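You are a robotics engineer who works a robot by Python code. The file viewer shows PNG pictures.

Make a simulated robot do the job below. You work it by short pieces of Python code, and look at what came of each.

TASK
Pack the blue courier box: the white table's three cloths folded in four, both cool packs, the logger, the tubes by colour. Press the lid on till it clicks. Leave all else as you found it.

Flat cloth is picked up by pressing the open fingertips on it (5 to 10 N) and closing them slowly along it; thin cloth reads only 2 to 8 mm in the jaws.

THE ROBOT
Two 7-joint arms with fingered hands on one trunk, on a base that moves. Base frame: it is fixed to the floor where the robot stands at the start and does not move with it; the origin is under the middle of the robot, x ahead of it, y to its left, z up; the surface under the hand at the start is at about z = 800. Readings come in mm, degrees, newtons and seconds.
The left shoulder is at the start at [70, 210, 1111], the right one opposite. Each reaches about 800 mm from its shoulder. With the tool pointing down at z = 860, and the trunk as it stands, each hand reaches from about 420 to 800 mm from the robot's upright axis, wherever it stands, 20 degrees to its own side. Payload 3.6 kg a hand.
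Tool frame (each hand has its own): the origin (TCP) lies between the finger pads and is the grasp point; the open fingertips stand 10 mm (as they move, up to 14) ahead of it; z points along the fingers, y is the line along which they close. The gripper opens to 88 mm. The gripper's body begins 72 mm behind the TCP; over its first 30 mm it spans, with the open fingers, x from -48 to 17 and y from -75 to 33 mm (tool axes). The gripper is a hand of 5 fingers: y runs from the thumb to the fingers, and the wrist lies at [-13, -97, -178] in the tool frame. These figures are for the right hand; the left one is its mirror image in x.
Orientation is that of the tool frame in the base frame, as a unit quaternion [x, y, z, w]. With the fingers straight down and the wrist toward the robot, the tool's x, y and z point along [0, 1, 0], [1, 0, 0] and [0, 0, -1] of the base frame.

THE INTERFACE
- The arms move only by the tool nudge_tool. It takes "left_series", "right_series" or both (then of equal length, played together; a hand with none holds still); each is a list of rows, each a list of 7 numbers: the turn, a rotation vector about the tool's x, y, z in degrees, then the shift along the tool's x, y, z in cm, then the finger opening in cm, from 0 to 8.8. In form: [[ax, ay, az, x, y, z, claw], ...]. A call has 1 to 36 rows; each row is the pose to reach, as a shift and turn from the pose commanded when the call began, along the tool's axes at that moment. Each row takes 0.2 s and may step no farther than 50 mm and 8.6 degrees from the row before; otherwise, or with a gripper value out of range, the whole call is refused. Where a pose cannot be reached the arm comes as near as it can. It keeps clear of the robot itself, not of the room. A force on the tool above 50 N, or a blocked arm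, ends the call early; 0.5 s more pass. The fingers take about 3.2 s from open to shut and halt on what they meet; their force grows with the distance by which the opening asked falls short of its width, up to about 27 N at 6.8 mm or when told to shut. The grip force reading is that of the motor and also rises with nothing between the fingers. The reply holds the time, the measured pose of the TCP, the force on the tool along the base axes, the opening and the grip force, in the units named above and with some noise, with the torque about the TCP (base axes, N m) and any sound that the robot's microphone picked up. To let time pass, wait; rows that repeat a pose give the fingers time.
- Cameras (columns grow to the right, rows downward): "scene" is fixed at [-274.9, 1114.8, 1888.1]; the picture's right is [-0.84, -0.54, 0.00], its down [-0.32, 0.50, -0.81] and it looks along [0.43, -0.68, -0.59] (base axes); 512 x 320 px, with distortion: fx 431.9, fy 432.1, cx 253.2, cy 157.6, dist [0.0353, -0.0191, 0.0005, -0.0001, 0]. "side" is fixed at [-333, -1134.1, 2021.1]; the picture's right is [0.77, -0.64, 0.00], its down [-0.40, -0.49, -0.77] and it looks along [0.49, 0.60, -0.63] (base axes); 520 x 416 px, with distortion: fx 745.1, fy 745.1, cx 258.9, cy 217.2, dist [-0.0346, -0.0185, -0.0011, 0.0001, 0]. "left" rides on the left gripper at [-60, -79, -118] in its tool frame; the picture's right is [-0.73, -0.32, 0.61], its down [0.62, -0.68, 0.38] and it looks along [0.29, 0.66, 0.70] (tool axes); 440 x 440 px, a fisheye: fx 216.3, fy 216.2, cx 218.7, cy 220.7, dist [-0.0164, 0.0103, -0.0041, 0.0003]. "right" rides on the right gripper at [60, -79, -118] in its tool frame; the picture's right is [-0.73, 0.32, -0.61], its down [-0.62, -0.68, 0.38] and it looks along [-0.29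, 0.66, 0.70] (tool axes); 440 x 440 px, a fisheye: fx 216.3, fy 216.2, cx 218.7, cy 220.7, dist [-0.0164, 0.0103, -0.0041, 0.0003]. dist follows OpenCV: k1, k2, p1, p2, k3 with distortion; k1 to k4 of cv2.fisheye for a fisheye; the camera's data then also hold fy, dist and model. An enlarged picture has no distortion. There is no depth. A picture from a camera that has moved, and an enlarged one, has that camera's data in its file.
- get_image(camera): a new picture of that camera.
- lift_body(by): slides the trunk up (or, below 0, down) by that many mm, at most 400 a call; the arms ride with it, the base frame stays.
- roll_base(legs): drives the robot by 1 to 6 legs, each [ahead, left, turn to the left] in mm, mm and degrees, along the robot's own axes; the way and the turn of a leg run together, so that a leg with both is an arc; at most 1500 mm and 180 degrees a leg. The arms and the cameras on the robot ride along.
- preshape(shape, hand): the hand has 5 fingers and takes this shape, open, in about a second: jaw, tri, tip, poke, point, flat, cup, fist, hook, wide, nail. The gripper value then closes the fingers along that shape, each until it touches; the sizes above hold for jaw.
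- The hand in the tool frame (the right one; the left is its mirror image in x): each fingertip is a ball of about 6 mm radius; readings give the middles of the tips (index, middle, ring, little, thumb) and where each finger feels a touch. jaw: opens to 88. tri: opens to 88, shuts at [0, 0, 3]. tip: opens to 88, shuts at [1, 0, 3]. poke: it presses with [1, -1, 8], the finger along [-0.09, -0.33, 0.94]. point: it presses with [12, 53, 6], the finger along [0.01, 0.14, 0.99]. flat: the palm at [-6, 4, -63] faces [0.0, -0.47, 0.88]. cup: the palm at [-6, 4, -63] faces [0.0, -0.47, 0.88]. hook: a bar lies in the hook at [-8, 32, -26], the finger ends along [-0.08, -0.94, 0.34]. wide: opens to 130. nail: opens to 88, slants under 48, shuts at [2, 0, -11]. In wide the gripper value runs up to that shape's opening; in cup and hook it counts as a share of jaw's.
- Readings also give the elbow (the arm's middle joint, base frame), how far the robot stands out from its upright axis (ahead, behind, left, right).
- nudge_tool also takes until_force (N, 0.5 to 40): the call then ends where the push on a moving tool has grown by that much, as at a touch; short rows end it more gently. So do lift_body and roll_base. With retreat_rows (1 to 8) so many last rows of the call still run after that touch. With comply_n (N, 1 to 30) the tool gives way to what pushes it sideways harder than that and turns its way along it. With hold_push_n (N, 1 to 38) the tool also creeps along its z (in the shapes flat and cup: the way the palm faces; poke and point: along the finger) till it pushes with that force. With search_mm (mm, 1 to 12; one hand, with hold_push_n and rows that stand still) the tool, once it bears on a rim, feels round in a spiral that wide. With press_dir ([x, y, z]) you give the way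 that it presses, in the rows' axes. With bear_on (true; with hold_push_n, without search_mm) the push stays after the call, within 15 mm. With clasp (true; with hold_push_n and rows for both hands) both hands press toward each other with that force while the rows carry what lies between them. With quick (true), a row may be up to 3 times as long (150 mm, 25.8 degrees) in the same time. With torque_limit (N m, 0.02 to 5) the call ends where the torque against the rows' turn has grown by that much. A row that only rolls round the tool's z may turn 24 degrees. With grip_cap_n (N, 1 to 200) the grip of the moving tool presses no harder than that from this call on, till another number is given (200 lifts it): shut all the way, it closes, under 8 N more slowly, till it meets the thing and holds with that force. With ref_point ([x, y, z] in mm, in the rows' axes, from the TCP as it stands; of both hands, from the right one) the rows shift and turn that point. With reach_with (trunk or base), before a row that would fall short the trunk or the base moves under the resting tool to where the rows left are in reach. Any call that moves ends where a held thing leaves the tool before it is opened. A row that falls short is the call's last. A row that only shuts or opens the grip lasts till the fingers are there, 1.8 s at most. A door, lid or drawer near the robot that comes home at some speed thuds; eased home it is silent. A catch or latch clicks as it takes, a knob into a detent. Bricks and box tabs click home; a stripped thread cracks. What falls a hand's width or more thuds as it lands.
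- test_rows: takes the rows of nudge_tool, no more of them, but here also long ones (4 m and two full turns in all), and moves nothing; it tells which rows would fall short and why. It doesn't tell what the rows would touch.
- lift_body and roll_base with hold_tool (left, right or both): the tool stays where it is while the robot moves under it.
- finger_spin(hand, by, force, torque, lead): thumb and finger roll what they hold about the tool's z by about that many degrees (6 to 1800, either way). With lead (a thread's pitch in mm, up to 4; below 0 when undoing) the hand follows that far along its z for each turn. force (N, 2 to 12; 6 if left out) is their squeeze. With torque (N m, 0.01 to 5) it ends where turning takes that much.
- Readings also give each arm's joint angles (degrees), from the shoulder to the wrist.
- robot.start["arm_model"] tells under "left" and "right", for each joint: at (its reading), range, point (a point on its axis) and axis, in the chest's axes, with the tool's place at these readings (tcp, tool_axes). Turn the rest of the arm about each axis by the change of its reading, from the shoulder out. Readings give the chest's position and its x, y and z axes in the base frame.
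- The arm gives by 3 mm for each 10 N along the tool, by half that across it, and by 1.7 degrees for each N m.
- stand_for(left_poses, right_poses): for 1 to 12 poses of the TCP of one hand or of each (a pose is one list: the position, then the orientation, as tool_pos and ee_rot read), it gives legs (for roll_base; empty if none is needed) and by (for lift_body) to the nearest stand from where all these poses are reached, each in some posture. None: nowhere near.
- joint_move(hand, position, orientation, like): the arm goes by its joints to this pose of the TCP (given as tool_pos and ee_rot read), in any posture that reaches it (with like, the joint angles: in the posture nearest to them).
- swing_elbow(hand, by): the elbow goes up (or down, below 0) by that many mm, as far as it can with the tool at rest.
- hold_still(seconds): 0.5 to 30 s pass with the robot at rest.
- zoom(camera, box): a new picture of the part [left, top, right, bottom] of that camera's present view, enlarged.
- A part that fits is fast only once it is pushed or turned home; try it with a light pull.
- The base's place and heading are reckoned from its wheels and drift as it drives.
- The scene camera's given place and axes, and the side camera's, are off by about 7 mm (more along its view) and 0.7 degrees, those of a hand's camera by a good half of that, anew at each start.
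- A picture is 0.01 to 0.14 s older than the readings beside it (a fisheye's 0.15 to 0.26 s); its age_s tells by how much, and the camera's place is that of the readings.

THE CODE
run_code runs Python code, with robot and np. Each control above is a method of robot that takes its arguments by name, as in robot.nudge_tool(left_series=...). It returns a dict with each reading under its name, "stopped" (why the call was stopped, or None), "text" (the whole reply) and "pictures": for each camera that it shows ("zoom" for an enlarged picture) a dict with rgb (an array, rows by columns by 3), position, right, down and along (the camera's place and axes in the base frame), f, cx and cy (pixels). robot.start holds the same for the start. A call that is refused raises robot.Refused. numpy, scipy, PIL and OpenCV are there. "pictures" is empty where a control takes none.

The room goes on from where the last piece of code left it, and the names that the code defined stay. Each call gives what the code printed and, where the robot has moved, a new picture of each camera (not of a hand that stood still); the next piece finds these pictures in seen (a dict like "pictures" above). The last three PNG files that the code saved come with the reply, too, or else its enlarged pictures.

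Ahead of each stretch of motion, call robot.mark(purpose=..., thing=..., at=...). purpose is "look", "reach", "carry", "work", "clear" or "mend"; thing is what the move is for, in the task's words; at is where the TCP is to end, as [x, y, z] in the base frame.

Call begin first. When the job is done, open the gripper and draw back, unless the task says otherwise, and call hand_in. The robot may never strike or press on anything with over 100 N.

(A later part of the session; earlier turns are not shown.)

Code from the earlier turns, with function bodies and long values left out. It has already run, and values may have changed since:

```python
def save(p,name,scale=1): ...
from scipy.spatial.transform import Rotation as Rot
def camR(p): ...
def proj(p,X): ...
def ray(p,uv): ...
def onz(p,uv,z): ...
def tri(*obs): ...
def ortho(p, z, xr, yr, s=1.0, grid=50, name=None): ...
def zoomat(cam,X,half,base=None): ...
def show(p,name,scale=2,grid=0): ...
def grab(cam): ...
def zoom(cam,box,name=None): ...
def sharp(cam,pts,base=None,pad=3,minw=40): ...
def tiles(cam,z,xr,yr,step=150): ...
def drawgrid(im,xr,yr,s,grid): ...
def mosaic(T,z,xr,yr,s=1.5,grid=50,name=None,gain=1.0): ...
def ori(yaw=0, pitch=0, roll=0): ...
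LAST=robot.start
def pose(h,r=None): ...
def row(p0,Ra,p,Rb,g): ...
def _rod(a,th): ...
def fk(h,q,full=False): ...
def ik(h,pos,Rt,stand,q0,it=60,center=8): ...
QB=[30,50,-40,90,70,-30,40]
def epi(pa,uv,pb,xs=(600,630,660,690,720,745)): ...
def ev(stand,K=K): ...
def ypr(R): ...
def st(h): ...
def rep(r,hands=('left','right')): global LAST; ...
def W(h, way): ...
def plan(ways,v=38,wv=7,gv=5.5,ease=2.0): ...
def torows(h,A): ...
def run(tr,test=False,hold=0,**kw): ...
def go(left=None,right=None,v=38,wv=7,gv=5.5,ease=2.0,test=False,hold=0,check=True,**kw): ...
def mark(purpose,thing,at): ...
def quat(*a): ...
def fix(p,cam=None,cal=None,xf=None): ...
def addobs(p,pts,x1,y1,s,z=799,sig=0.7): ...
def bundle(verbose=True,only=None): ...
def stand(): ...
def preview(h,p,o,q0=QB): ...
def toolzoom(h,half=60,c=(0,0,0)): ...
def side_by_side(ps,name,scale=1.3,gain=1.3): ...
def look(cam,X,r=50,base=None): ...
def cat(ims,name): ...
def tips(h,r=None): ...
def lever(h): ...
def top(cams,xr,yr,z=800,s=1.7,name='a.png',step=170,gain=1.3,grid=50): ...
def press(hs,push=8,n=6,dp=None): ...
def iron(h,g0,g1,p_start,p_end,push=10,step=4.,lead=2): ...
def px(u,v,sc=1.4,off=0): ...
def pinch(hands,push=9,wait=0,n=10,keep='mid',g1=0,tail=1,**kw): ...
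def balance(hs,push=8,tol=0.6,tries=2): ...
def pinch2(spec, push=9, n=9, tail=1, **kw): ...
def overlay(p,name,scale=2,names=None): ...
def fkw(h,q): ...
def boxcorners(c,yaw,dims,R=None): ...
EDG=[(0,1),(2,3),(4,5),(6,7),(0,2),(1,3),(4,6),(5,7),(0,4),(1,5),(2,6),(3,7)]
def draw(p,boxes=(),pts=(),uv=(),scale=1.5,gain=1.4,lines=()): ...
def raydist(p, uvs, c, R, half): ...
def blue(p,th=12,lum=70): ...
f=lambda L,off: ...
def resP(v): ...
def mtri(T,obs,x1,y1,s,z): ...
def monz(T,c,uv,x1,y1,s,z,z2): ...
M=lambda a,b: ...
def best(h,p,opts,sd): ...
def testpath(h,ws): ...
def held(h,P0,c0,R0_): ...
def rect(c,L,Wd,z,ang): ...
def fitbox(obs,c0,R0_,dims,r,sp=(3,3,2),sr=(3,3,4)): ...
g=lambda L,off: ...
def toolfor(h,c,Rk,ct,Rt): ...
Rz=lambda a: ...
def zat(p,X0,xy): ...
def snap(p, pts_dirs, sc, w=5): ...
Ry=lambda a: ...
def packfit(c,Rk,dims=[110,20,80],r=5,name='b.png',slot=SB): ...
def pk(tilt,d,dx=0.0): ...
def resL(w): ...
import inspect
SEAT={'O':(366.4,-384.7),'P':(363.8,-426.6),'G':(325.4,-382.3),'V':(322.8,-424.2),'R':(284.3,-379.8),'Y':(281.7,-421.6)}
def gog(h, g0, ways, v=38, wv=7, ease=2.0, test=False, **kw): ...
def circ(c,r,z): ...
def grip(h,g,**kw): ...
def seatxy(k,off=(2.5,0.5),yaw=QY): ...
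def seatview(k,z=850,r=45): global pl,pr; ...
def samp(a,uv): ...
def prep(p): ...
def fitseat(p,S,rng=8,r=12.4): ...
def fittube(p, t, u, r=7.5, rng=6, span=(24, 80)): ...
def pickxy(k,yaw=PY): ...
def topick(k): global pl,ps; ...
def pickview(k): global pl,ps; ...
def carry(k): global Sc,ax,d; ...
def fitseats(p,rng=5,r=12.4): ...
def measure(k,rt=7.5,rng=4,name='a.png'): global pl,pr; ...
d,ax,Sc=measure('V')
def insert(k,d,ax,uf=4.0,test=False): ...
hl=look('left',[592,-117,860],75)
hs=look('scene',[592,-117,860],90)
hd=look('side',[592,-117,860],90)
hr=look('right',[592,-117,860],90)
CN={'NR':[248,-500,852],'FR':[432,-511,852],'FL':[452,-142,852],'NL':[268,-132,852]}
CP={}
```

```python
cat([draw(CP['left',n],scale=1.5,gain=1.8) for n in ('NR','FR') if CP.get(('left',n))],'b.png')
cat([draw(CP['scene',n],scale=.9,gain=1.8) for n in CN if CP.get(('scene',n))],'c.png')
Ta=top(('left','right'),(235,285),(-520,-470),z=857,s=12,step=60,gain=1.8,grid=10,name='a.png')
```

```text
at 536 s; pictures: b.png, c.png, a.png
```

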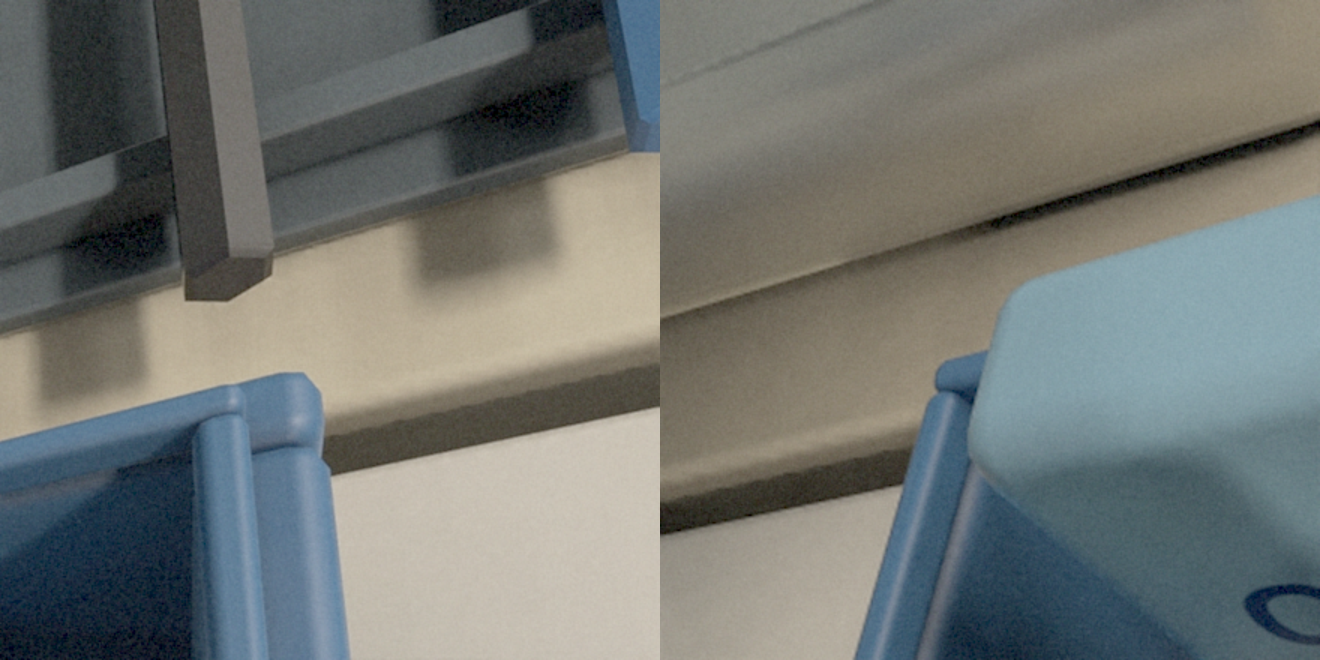

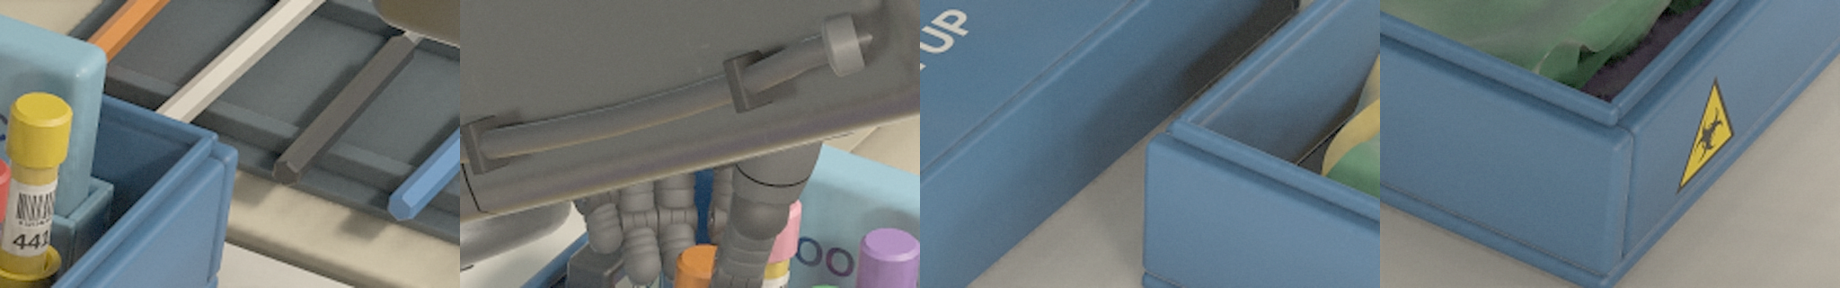

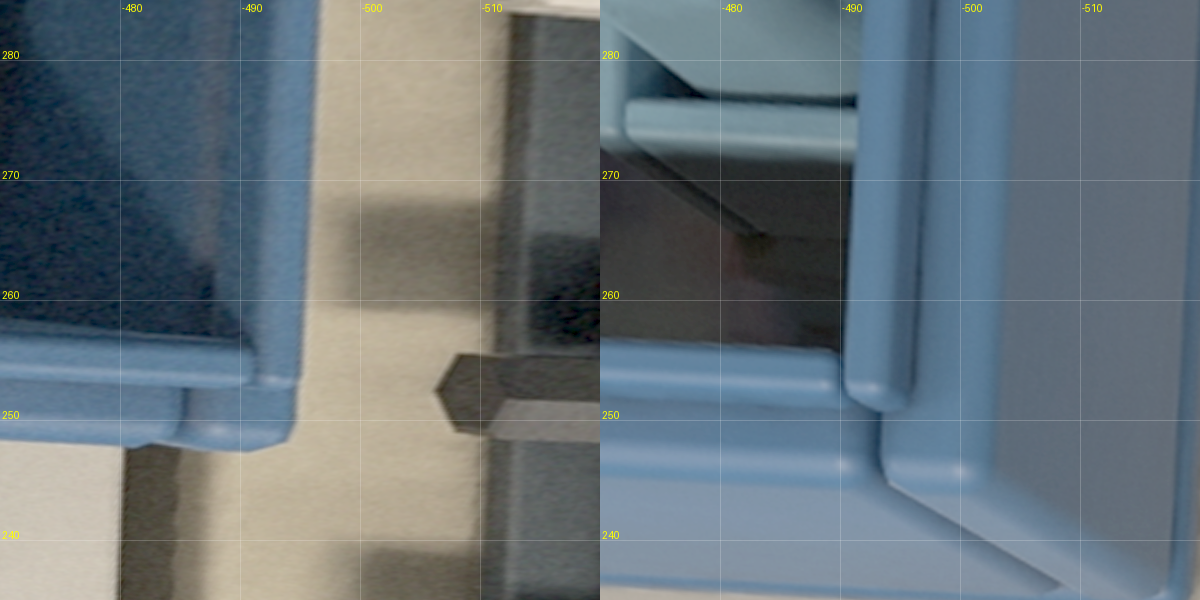

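```python
sd=stand()
for h in ('left','right'):
  for dz,dx in ((0,0),(0,-60)):
    print(h,'trunk',dz,'base dx at place',dx)
    for pitch in (-10,0,10):
        row_=[]
        for roll in ((0,-8,-15,-22) if h=='left' else (0,8,15,-8)):
            ms=[]
            for P,ddx in (([592,-117,860],0),([560,-140,965],0),([350,-320,965],dx),([350,-320,912],dx)):
                q,e,m,el=ik(h,P,ori(-3,pitch,roll),(sd[0]+ddx,sd[1],sd[2],sd[3]+dz),QB)
                ms.append(f'{min(m,q[3]-15):.0f}'+('!' if e>2 else ''))
            row_.append(f'r{roll}:'+'/'.join(ms))
        print('  p',pitch,row_)
```

```text
left trunk 0 base dx at place 0
  p -10 ['r0:26/18/12/10', 'r-8:31/21/14/12', 'r-15:35/24/14/10', 'r-22:39/28/12/6']
  p 0 ['r0:28/14/0!/3', 'r-8:34/19/0/5', 'r-15:40/24/1/5', 'r-22:46/30/2/9']
  p 10 ['r0:32/11/3/8', 'r-8:39/19/8/12', 'r-15:44/26/10/15', 'r-22:46/33/11/19']
left trunk 0 base dx at place -60
  p -10 ['r0:26/18/14/13', 'r-8:31/21/17/13', 'r-15:35/24/16/10', 'r-22:39/28/13/14']
  p 0 ['r0:28/14/10/2', 'r-8:34/19/11/1', 'r-15:40/24/8/6', 'r-22:46/30/5/13']
  p 10 ['r0:32/11/4/8', 'r-8:39/19/6/10', 'r-15:44/26/6/14', 'r-22:46/33/11/20']
right trunk 0 base dx at place 0
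  p -10 ['r0:-7!/15/8/6', 'r8:5/18/8/8', 'r15:14/20/9/15', 'r-8:-12!/13/7/5']
  p 0 ['r0:9/10/0/3', 'r8:15/13/1/7', 'r15:19/17/6/15', 'r-8:0!/12/0/6']
  p 10 ['r0:12/4/6/11', 'r8:17/10/5/14', 'r15:20/16/5/14', 'r-8:5/2/8/14']
right trunk 0 base dx at place -60
  p -10 ['r0:-7!/15/12/9', 'r8:5/18/12/13', 'r15:14/20/16/19', 'r-8:-12!/13/11/10']
  p 0 ['r0:9/10/5/2', 'r8:15/13/6/11', 'r15:19/17/14/19', 'r-8:0!/12/5/3']
  p 10 ['r0:12/4/3/9', 'r8:17/10/7/16', 'r15:20/16/14/23', 'r-8:5/2/7/10']
at 536 s; pictures: none, as the robot has not moved
```

```python
print([l for l in LAST['text'].split('\n') if 'trunk' in l])
HC=np.array([592.6,-117,862.]); RH=Rot.from_euler('z',-3.1,degrees=True).as_matrix()
hs2=look('scene',[592,-117,860],70); hd2=look('side',[592,-117,860],70); hr2=look('right',[592,-117,860],70)
C=boxcorners(HC,0,[18,110,24],RH)
cat([draw(hl,[C],scale=1.4,gain=2),draw(hs2,[C],scale=1.3,gain=2)],'a.png')
cat([draw(hd2,[C],scale=1.4,gain=2),draw(hr2,[C],scale=1.4,gain=2)],'b.png')
```

```text
['trunk travel left (down, up): [-848.0, 92.0]']
at 536 s; pictures: a.png, b.png
```

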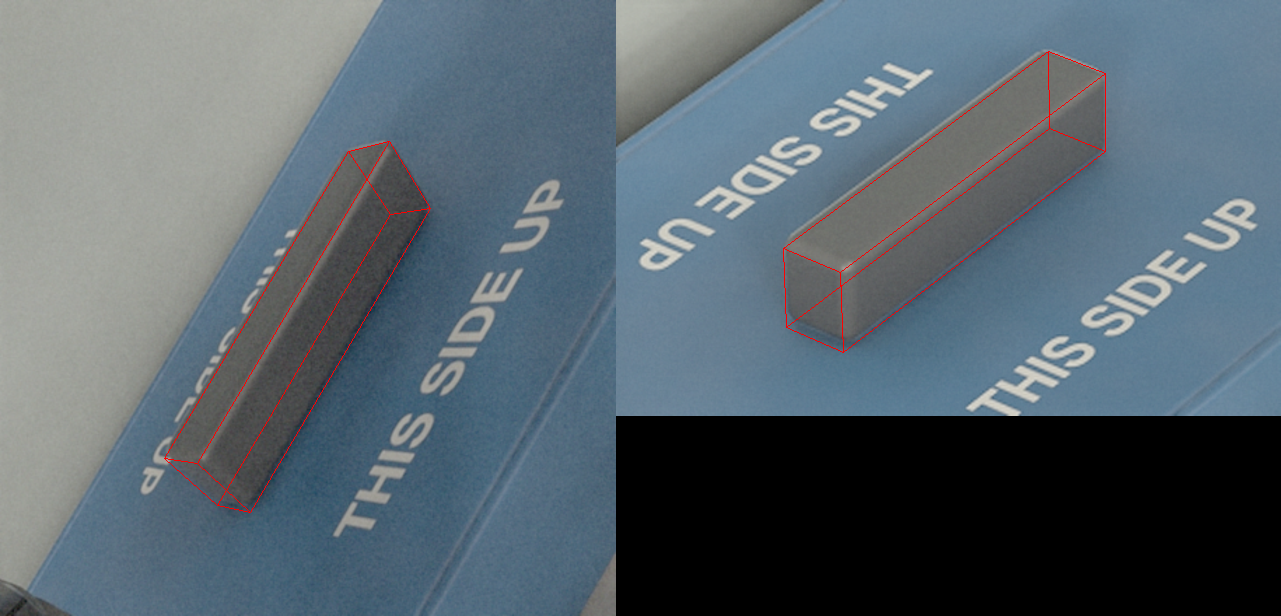

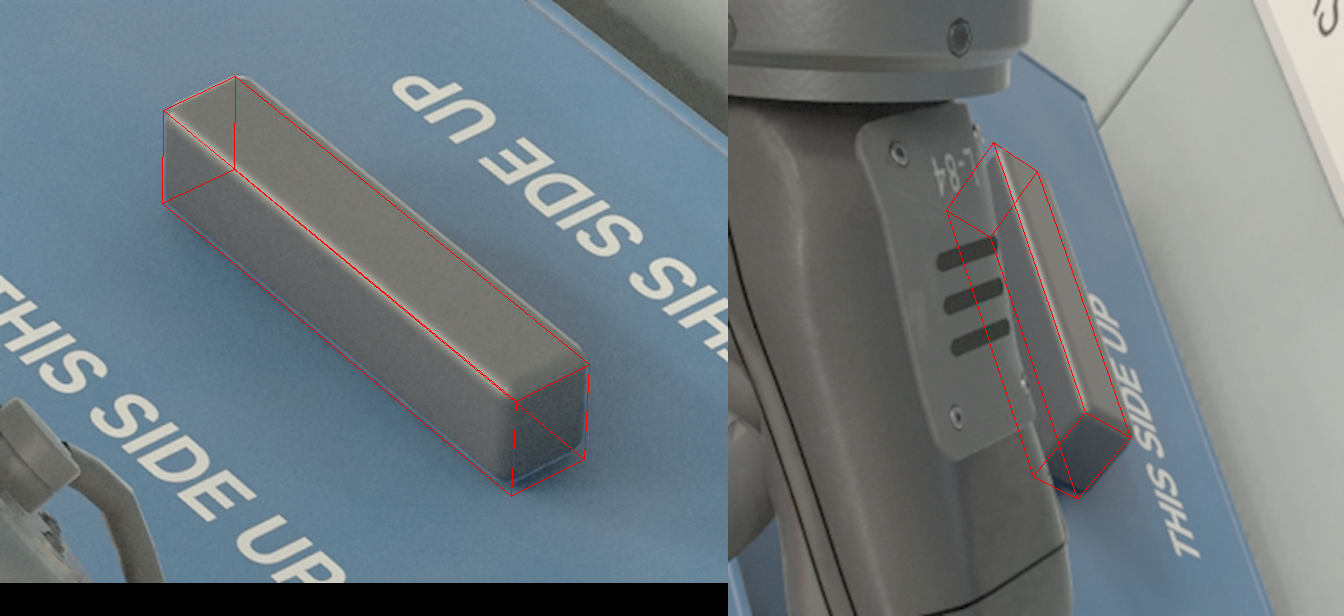

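```python
h='left'
for dz in (-150,-80,0,85):
    print('trunk',dz)
    for pitch in (0,5,10):
        row_=[]
        for roll in (-5,-10,-15,-22):
            ms=[]
            for P in ([592,-117,866],[560,-140,970],[350,-320,972],[350,-320,916]):
                q,e,m,el=ik(h,P,ori(-3,pitch,roll),(sd[0],sd[1],sd[2],sd[3]+dz),QB)
                ms.append(f'{min(m,q[3]-15):.0f}'+('!' if e>2 else ''))
            row_.append(f'r{roll}:'+'/'.join(ms))
        print('  p',pitch,row_,np.round(q).astype(int).tolist())
```

```text
trunk -150
  p 0 ['r-5:19/20/14/12', 'r-10:22/21/17/14', 'r-15:25/21/18/13', 'r-22:29/23/16/12'] [102, 2, -116, 123, 41, -69, 143]
  p 5 ['r-5:18/18/11/9', 'r-10:22/18/15/10', 'r-15:25/20/14/9', 'r-22:31/23/12/7'] [102, 0, -118, 124, 36, -74, 147]
  p 10 ['r-5:18/16/9/0!', 'r-10:22/16/11/0!', 'r-15:26/18/10/0!', 'r-22:32/22/8/0'] [-7, -20, -48, 125, -29, -81, 32]
trunk -80
  p 0 ['r-5:22/17/11/9', 'r-10:26/19/13/9', 'r-15:30/21/12/0', 'r-22:35/25/11/0'] [-5, -15, -44, 117, -20, -81, 39]
  p 5 ['r-5:23/15/9/0', 'r-10:27/17/9/1', 'r-15:31/20/8/2', 'r-22:37/25/0!/4'] [-3, -10, -48, 118, -22, -77, 44]
  p 10 ['r-5:24/12/0!/2', 'r-10:28/15/0!/5', 'r-15:33/19/0/7', 'r-22:40/25/1/8'] [-2, -6, -52, 119, -25, -73, 49]
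trunk 0
  p 0 ['r-5:31/17/0!/4', 'r-10:35/20/0/5', 'r-15:39/24/0/4', 'r-22:45/29/2/8'] [11, 5, -60, 107, -11, -73, 68]
  p 5 ['r-5:33/16/2/8', 'r-10:37/20/4/9', 'r-15:42/24/5/10', 'r-22:47/30/5/14'] [5, 3, -57, 107, -19, -67, 64]
  p 10 ['r-5:35/16/5/11', 'r-10:40/20/8/13', 'r-15:45/25/9/15', 'r-22:46/32/11/19'] [1, 3, -57, 107, -25, -62, 64]
trunk 85
  p 0 ['r-5:28/24/6/11', 'r-10:28/28/6/13', 'r-15:27/32/8/17', 'r-22:24/38/14/24'] [9, 5, -62, 92, -15, -57, 74]
  p 5 ['r-5:32/25/10/15', 'r-10:32/29/11/18', 'r-15:30/34/13/21', 'r-22:27/41/18/27'] [5, 4, -60, 92, -23, -53, 74]
  p 10 ['r-5:32/27/14/17', 'r-10:34/32/15/21', 'r-15:33/37/18/23', 'r-22:29/44/23/27'] [2, 4, -58, 91, -31, -48, 75]
at 536 s; pictures: none, as the robot has not moved
```

```python
LP,LR=5,-10
R=ori(-3.1,LP,LR)
for nm,t in (('open',[[-5,27,4],[9,27,3.6],[23,27,0],[36,27,-10],[0,-27,3]]),('shut',[[-5,15,4],[9,15,3.3],[23,15,0],[36,15,-10],[0,-15,2.5]])):
    print(nm,(np.array(t)@R.T).round(1).tolist())
s=st('left'); G=np.array([592.6,-118.2,864.5])
ways=[[s[0],s[1],912],[395,-355,935,-42,2,-3,28],[500,-220,938,-20,4,-7,40],[575,-132,918,-5,LP,LR],[G[0],G[1],892,-3.1],[G[0],G[1],G[2]]]
mark('reach','lid',G)
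gog('left',24,ways)
pl=look('left',[592,-117,862],55); pr=look('right',[592,-117,865],70); ps=look('scene',[592,-117,865],70); pb=look('right',[340,-380,865],110)
C=boxcorners([593,-117,863],0,[18,110,26],RH)
cat([draw(pl,[C],scale=1.2,gain=2),draw(ps,[C],scale=1.0,gain=2),draw(pr,[C],scale=1.2,gain=2)],'a.png')
draw(pb,scale=1.8,gain=1.5,lines=[circ(SEAT[j],8,894) for j in SEAT]).save('b.png')
print(tips('left').round(1))
```

```text
open [[26.8, -7.1, -0.7], [27.7, 6.7, -2.7], [28.4, 21.1, -1.6], [28.6, 35.7, 5.9], [-26.6, 0.9, -5.3]]
shut [[14.9, -6.4, -1.8], [15.8, 7.4, -3.5], [16.5, 21.8, -2.7], [16.6, 36.3, 4.9], [-14.7, 0.4, -3.8]]
t 540.3 stopped: None base [-19.4, -192.0, -0.4] chest 1312.3
  left [ 592.7 -118.2  864.7] ypr [-3.4  4.7 -9.9] F [-0.5, 0.8, 0.6] w 39.7 gf 0.1 q [55, 25, -88, 71, 24, -38, 75]
  > left joints allow a turn about the tool's z of: [30.0, -90.0]
  > stops so far: 1, the hardest at 66 N
[[ 617.5 -126.   865. ]
 [ 619.1 -109.9  862. ]
 [ 620.   -97.2  863.3]
 [ 621.4  -84.2  870.6]
 [ 567.4 -117.1  860.1]]
at 540 s; pictures: scene, left, side, a.png, b.png
```

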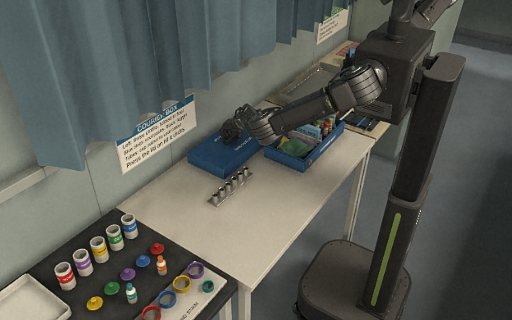

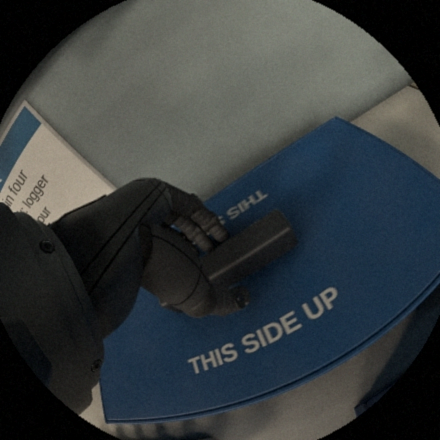

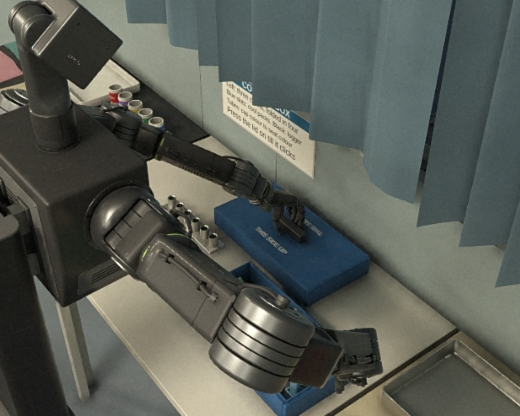

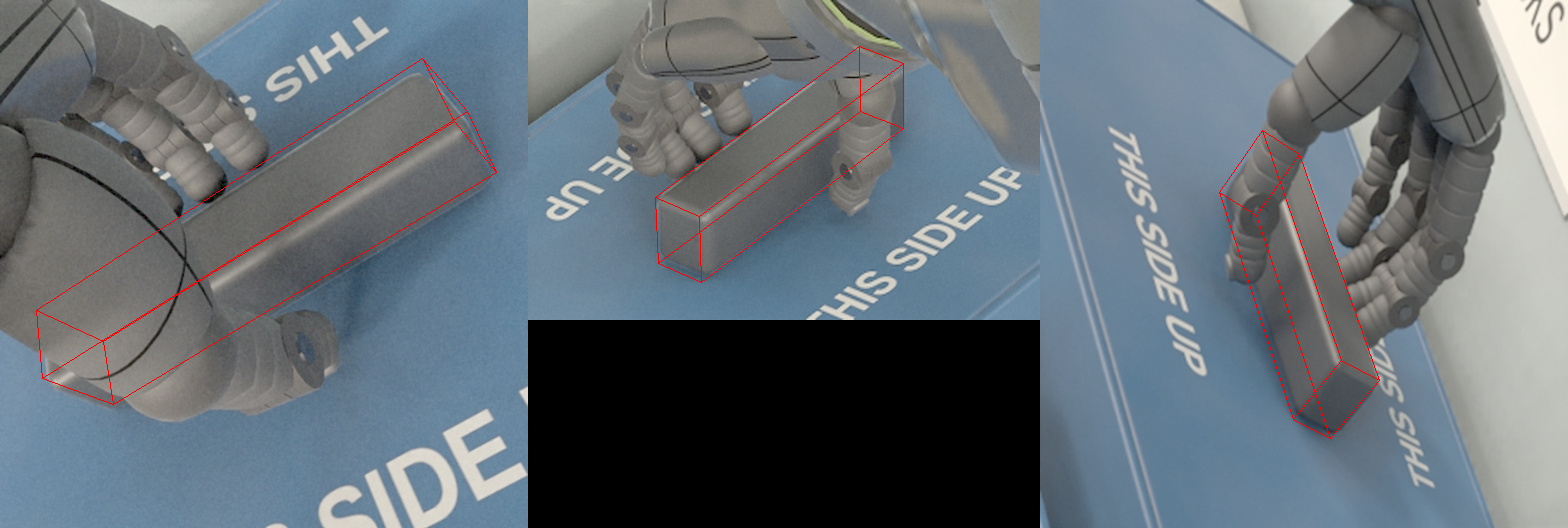

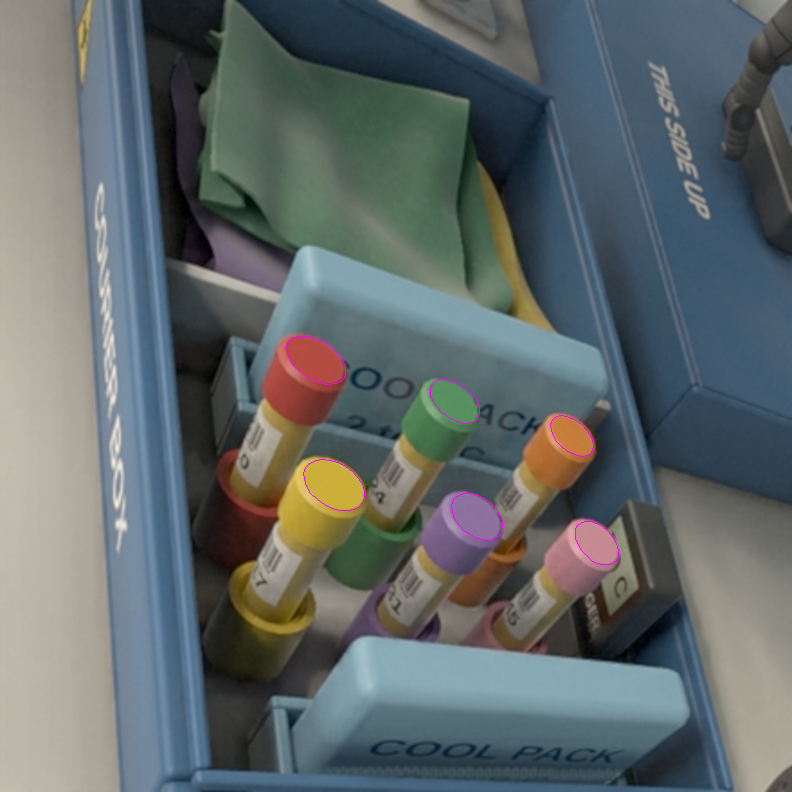

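```python
TB=top(('right','scene'),(240,470),(-530,-120),z=857,s=2.2,step=110,gain=1.7,name='b.png')
a=look('scene',[355,-230,850],130); b=look('scene',[345,-420,860],120)
cat([draw(a,scale=1.6,gain=1.5),draw(b,scale=1.6,gain=1.5)],'a.png')
```

```text
at 540 s; pictures: b.png, a.png
```

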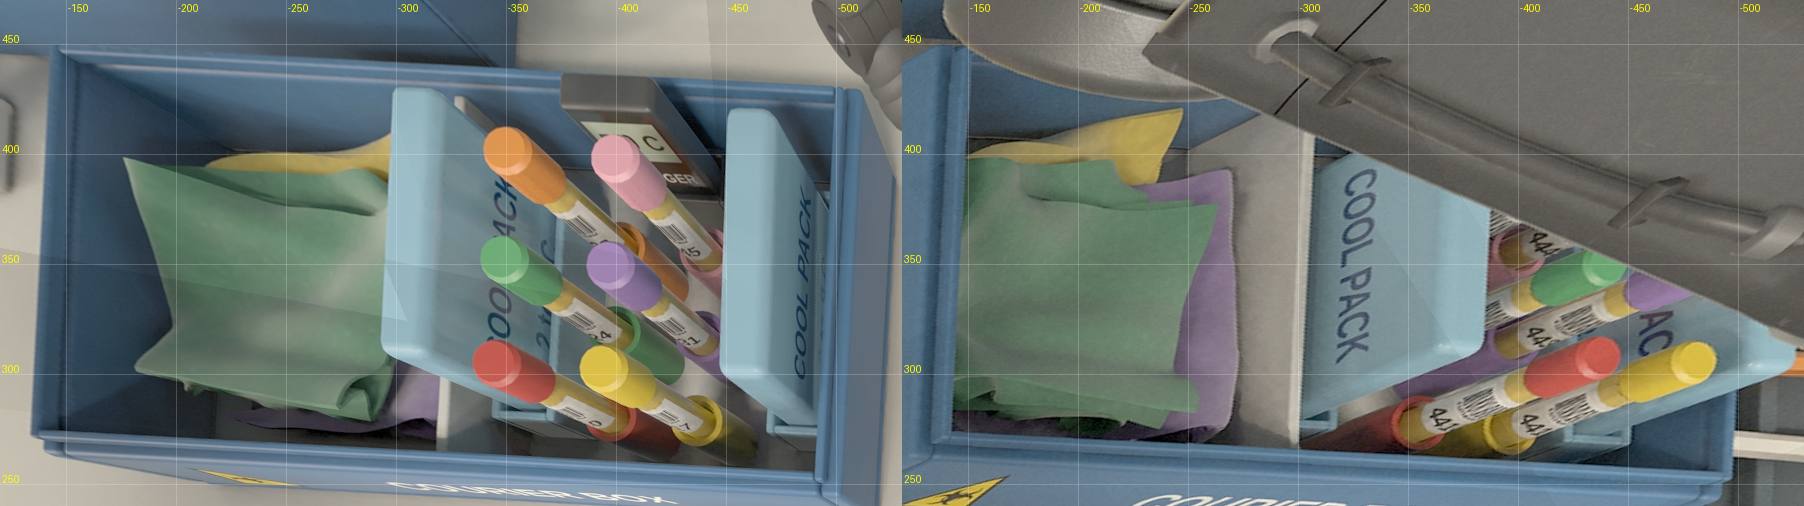

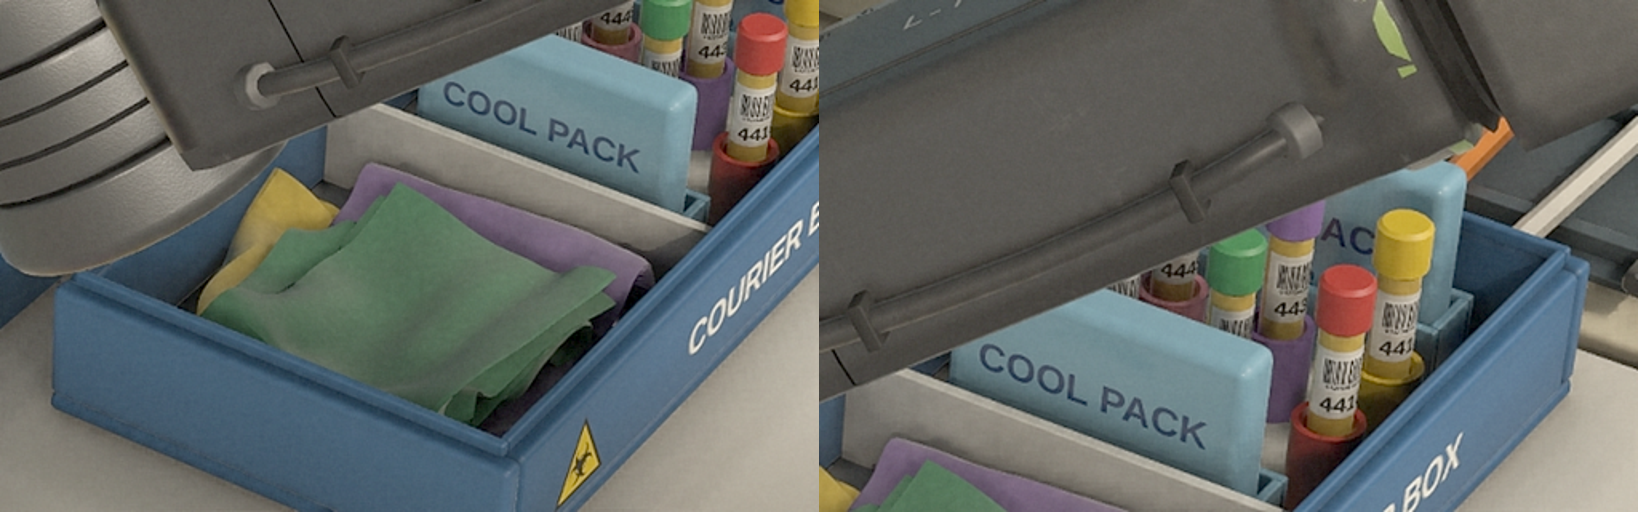

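```python
mark('reach','lid',st('left'))
grip('left',6,grip_cap_n=200)
print(tips('left').round(1))
s=st('left'); PLID0=pose('left')
BC=np.array([350.6,-319.9])
mark('carry','lid',[BC[0],BC[1],917])
go(left=[[s[0]-2,s[1],s[2]+6],[s[0]-12,s[1],s[2]+18]],v=8,ease=1.5,until_force=14)
print(tips('left').round(1))
TL=top(('scene','side'),(460,720),(-330,90),z=868,s=1.8,step=140,gain=1.7,name='b.png')
```

```text
t 541.8 stopped: None base [-19.4, -192.0, -0.4] chest 1312.3
  left [ 593.  -118.5  864.7] ypr [ -3.6   4.9 -10. ] F [-0.3, 0.5, 0.8] w 13.1 gf 26.9 q [55, 25, -87, 71, 24, -38, 75]
  > left_mean force: [-0.27, 0.58, 0.73]
  > left_touch: [[-4.3, 9.6, 3.0], [10.6, 8.5, 3.3], [22.5, 7.8, 0.0], [35.5, 7.9, -10.6], [-0.4, -12.5, 1.1]]
  > right_mean force: [0.1, 0.15, -0.63]
  > left joints allow a turn about the tool's z of: [30.0, -90.0]
  > stops so far: 1, the hardest at 66 N
[[ 605.9 -122.2  863. ]
 [ 607.2 -110.4  860.7]
 [ 606.7  -97.1  862.1]
 [ 607.   -82.   868.8]
 [ 577.6 -117.7  861.8]]
t 543.4 stopped: None base [-19.4, -192.0, -0.4] chest 1312.1
  left [ 581.2 -118.8  882.9] ypr [ -3.1   5.  -10.3] F [-0.8, 0.6, -2.6] w 12.7 gf 27.2 q [56, 28, -88, 78, 23, -42, 78]
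  > left_touch: [[-3.8, 10.8, 3.3], [8.4, 9.8, 2.5], [23.2, 6.4, -0.6], [35.2, 5.8, -10.9], [0.9, -12.0, 2.1]]
  > left joints allow a turn about the tool's z of: [30.0, -100.0]
  > stops so far: 1, the hardest at 66 N
[[ 595.  -123.2  881.4]
 [ 594.7 -110.   878.6]
 [ 593.3  -96.4  879.7]
 [ 593.1  -82.9  887.1]
 [ 566.1 -119.4  878.7]]
at 543 s; pictures: scene, left, side, b.png
```

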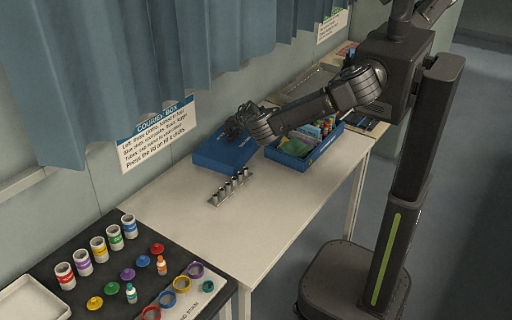

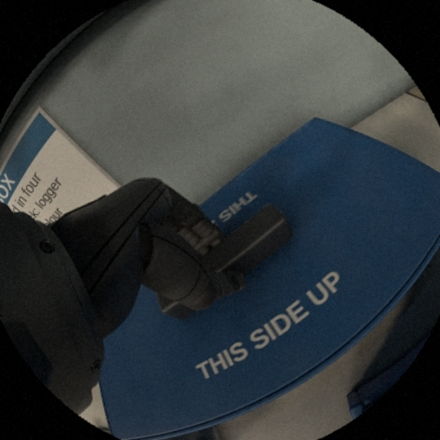

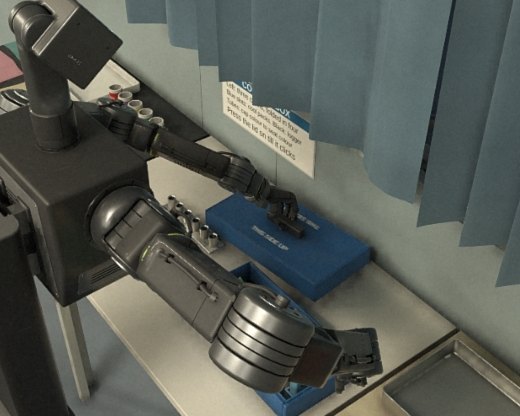

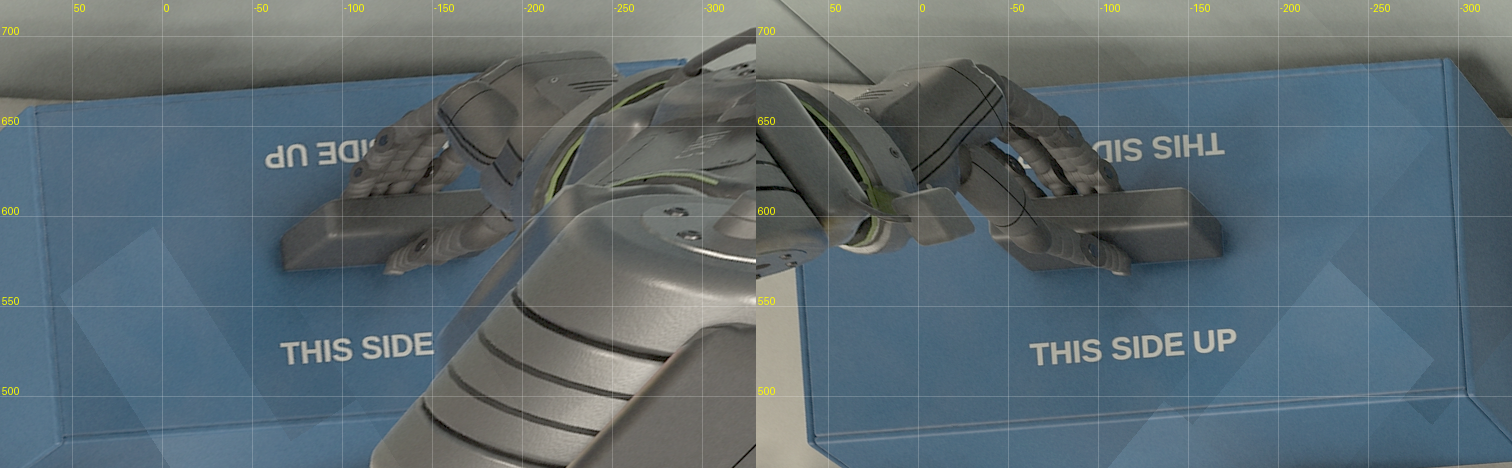

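```python
go(left=[[577,-120,892,-10.4,5,-10]],v=8,wv=2.5,ease=1.5,until_force=6)
if not LAST['stopped']:
    rep(robot.lift_body(by=82))
print(tips('left').round(1))
z=pose('left')[0][2]-14.7
TL=top(('scene','side'),(460,720),(-330,90),z=z,s=1.8,step=140,gain=1.7,name='b.png')
```

```text
t 545.2 stopped: None base [-19.4, -192.0, -0.4] chest 1312.1
  left [ 576.7 -119.6  891.9] ypr [-10.6   5.   -9.8] F [-0.5, 0.1, -3.0] w 12.5 gf 26.5 q [59, 30, -90, 80, 29, -38, 70]
  > left_touch: [[-2.0, 10.5, 3.2], [10.2, 9.4, 2.6], [23.4, 7.2, 0.7], [35.7, 6.7, -9.9], [0.7, -12.1, 1.5]]
  > left joints allow a turn about the tool's z of: [40.0, -110.0]
  > stops so far: 1, the hardest at 66 N
t 547.0 stopped: None base [-19.4, -192.0, -0.4] chest 1394.4
  left [ 576.9 -120.   973. ] ypr [-10.6   4.9  -9.7] F [-0.7, 0.4, -3.4] w 12.0 gf 23.6 q [59, 30, -91, 80, 29, -37, 70]
  right [ 281.3 -592.4 1083.4] ypr [45.3  0.1  0.3] F [0.3, 0.1, -0.6] w 31.9 gf 0.2 q [31, 110, -74, 122, 140, -21, -78]
  > left_touch: [[-6.3, 8.9, 3.1], [10.5, 7.9, 3.3], [24.6, 8.3, -0.7], [36.1, 8.0, -9.9], [2.6, -12.6, 1.8]]
  > stops so far: 1, the hardest at 66 N
[[ 588.2 -128.5  971.5]
 [ 591.4 -113.   968.8]
 [ 593.1  -99.3  970.6]
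 [ 594.1  -85.9  978. ]
 [ 560.8 -114.6  968.8]]
at 547 s; pictures: scene, right, left, side, b.png
```

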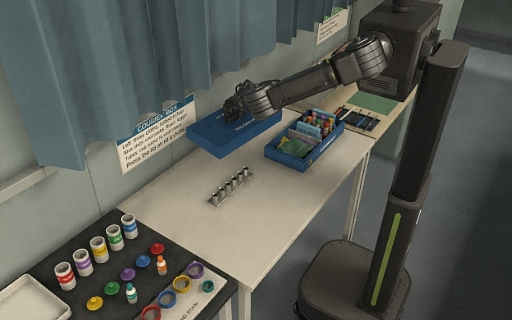

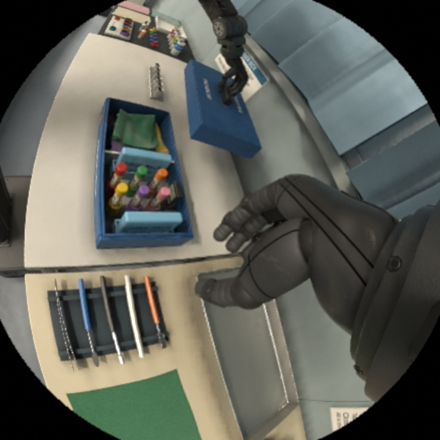

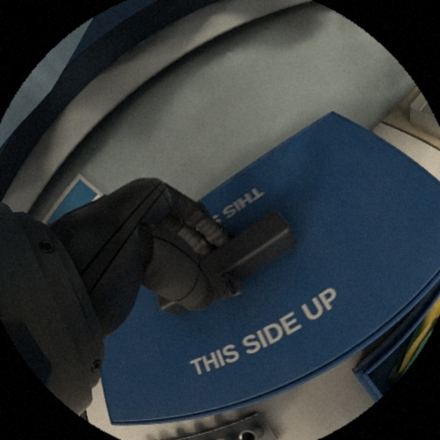

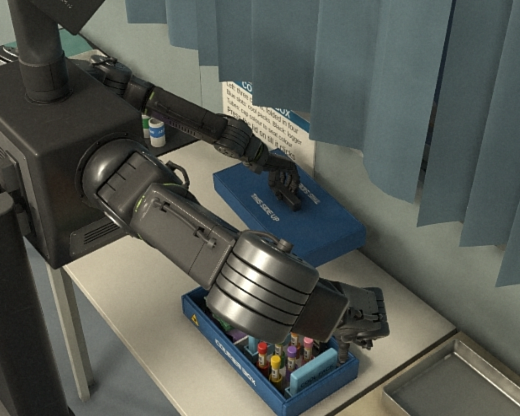

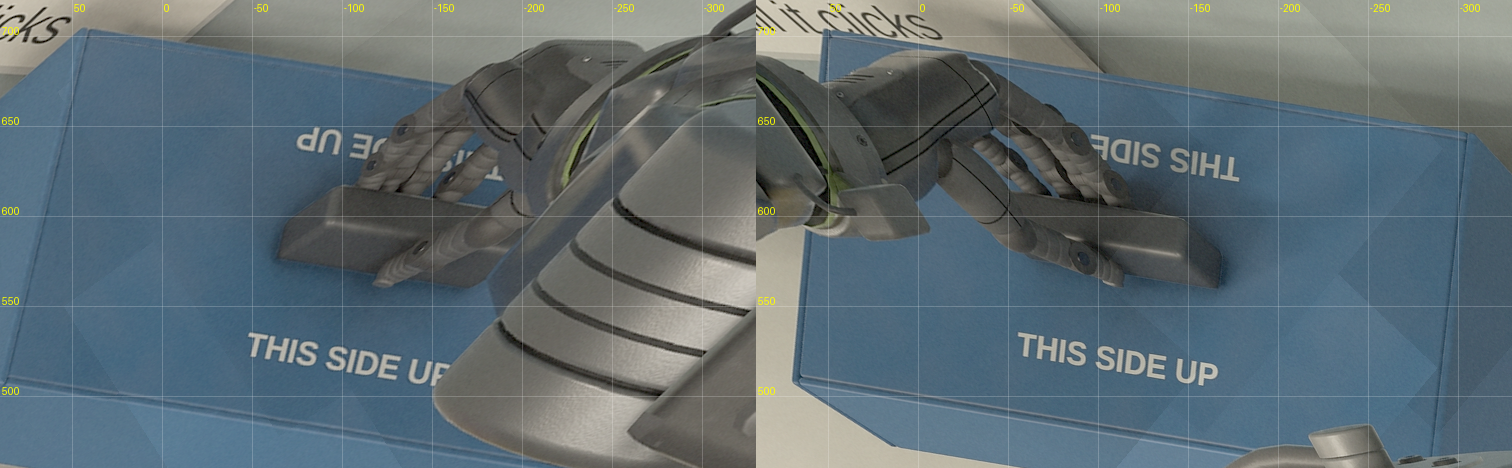

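```python
DLID=np.array([188,369,51.5])
def eul(R): return Rot.from_matrix(R).as_euler('ZYX',degrees=True).round(2)
for n,a,b in (('FL',(85,29),(823-756,29)),('NL',(1,383),(793-756,381))):
    print(n,mtri(TL,[('scene',a),('side',b)],720,90,1.8,z))
p0,Ra=pose('left'); c0=np.array([p0[0]+1,p0[1]+1.2,p0[2]-14.7-25.75]); R0l=Rot.from_euler('ZYX',[-9.5,-4.3,0],degrees=True).as_matrix()
V={c:look(c,c0,215) for c in ('scene','side','right')}; V['left']=grab('left')
C=boxcorners(c0,0,DLID,R0l)
cat([draw(V['scene'],[C],scale=1.6,gain=1.6),draw(V['side'],[C],scale=1.6,gain=1.6)],'a.png')
cat([draw(V['right'],[C],scale=1.6,gain=1.6),draw(V['left'],scale=1.6,gain=1.8,pts=C)],'b.png')
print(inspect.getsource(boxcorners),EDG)
```

```text
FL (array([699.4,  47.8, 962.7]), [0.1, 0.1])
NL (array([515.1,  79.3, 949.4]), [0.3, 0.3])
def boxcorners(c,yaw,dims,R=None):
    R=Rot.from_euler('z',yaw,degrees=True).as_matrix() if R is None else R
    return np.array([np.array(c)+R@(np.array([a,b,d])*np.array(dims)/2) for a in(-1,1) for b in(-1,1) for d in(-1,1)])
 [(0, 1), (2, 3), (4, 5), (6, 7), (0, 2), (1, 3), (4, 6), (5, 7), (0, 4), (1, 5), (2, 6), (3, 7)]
at 547 s; pictures: a.png, b.png
```

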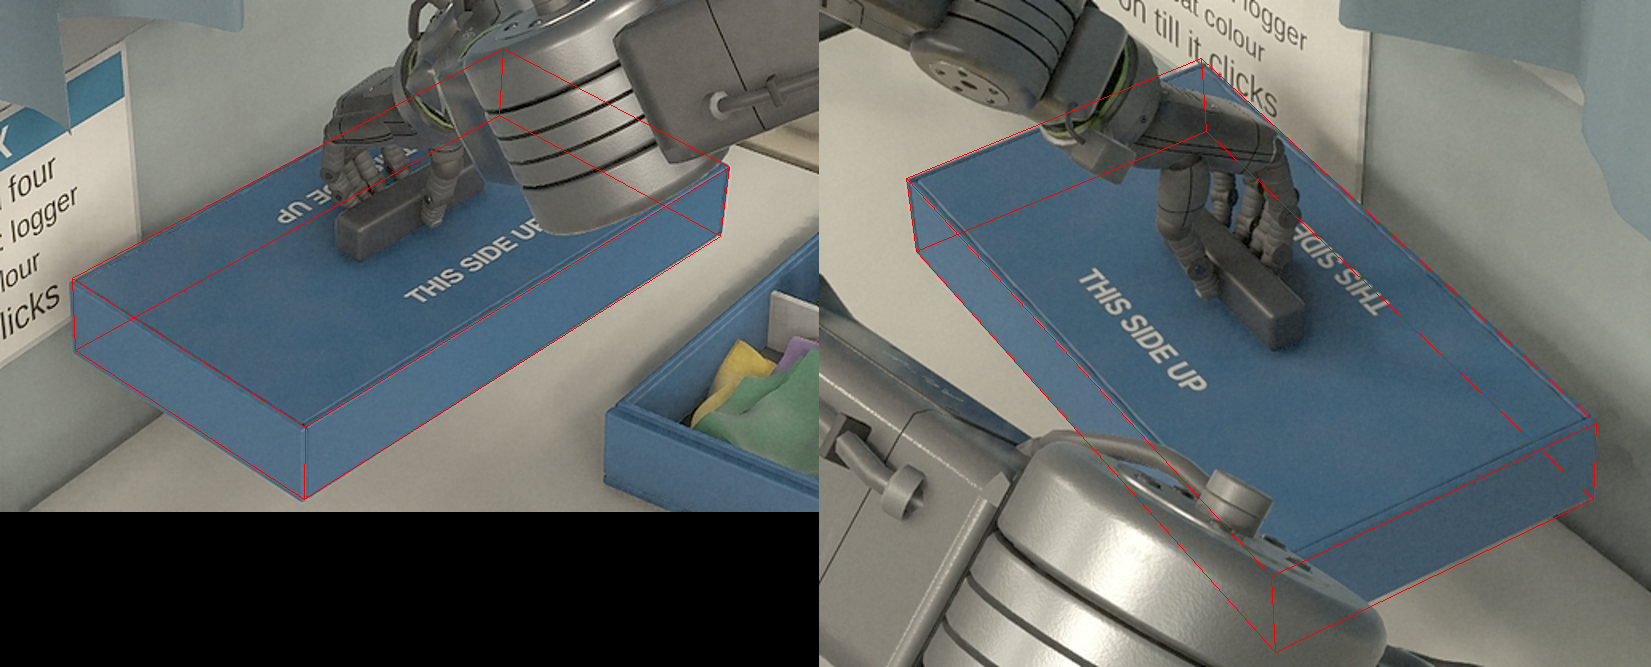

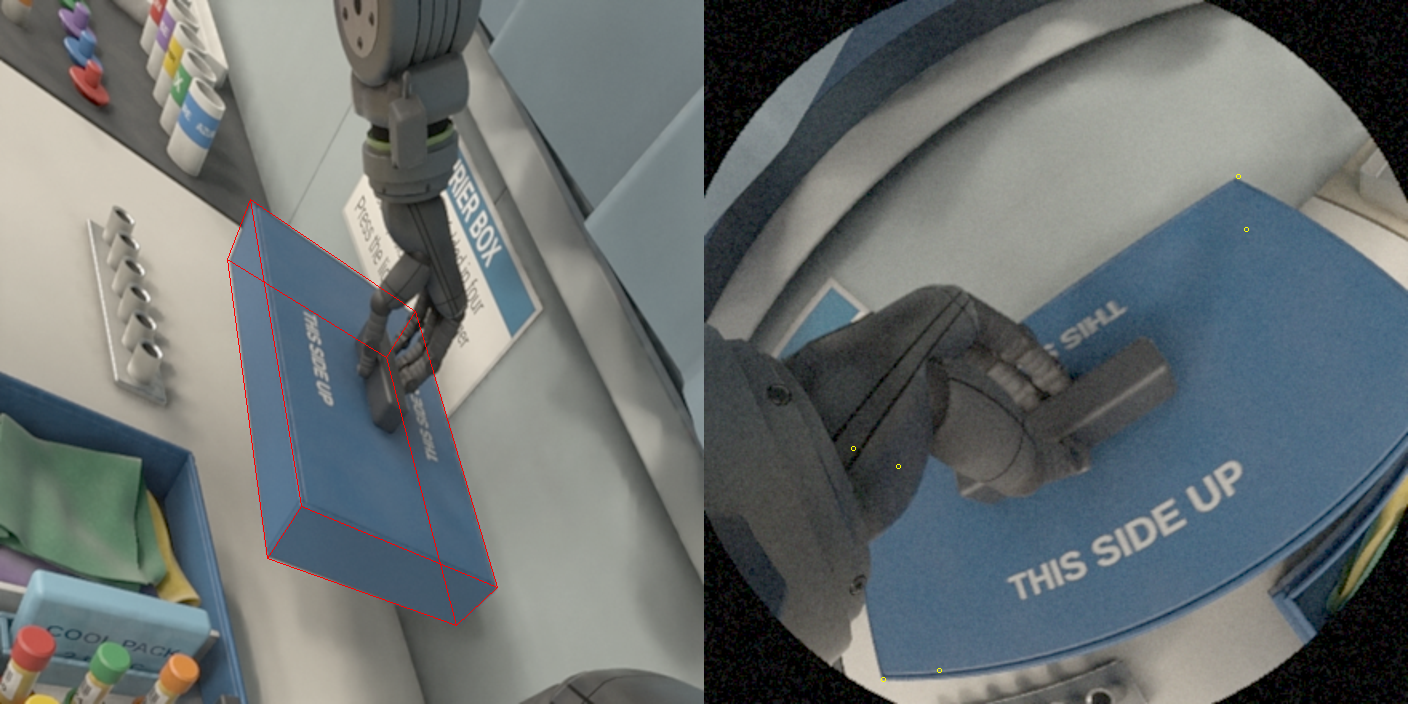

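```python
PLd=pose('left'); cLd,RLd=c0+[0,0,0.3],R0l
BY=-3.15; Rt=Rot.from_euler('z',BY,degrees=True).as_matrix()
w=toolfor('left',cLd,RLd,[BC[0],BC[1],903+25.75],Rt); print(w.round(1))
ways=[[548,-130,982,-8,3,w[5]],[440,-235,984,w[3],w[4],w[5]],[w[0]+6,w[1]+7,978],list(w)]
go(left=ways,test=True); testpath('left',ways+[[w[0],w[1],915]])
go(left=ways,v=24,wv=3,ease=3.5)
def lidview(c,R,box=True,sc=1.6):
    global V
    cc=np.array([c[0],c[1],(c[2]+825)/2])
    V={k:look(k,cc,215) for k in ('scene','side','right')}; V['left']=grab('left')
    C=[boxcorners(c,0,DLID,R)]+([boxcorners([BC[0],BC[1],824.7],BY,[188,369,52.4])] if box else [])
    cat([draw(V['scene'],C,scale=sc,gain=1.6),draw(V['side'],C,scale=sc,gain=1.6)],'a.png')
    cat([draw(V['right'],C,scale=sc,gain=1.6),draw(V['left'],scale=sc,gain=1.8,pts=np.concatenate(C))],'b.png')
ck,Rk=held('left',PLd,cLd,RLd); print(ck,eul(Rk)); lidview(ck,Rk)
```

```text
[ 352.7 -321.4  968.8   -4.2    0.6   -9.8]
11 rows: ['every row is in reach']
['every row is in reach']
t 551.0 stopped: None base [-19.4, -192.0, -0.4] chest 1395.1
  left [ 352.9 -321.5  969.6] ypr [ -4.4   0.8 -10. ] F [0.2, 0.6, -3.1] w 12.2 gf 24.6 q [53, 5, -105, 99, 11, -80, 108]
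  > left_touch: [[-5.2, 9.6, 3.6], [9.6, 9.1, 3.5], [23.0, 8.1, 0.0], [34.9, 7.3, -9.7], [0.6, -13.2, 2.8]]
  > left joints allow a turn about the tool's z of: [180.0, 0.0]
  > stops so far: 1, the hardest at 66 N
[ 350.9 -320.1  929.5] [-3.3 -0.2 -0.1]
at 551 s; pictures: scene, left, side, a.png, b.png
```

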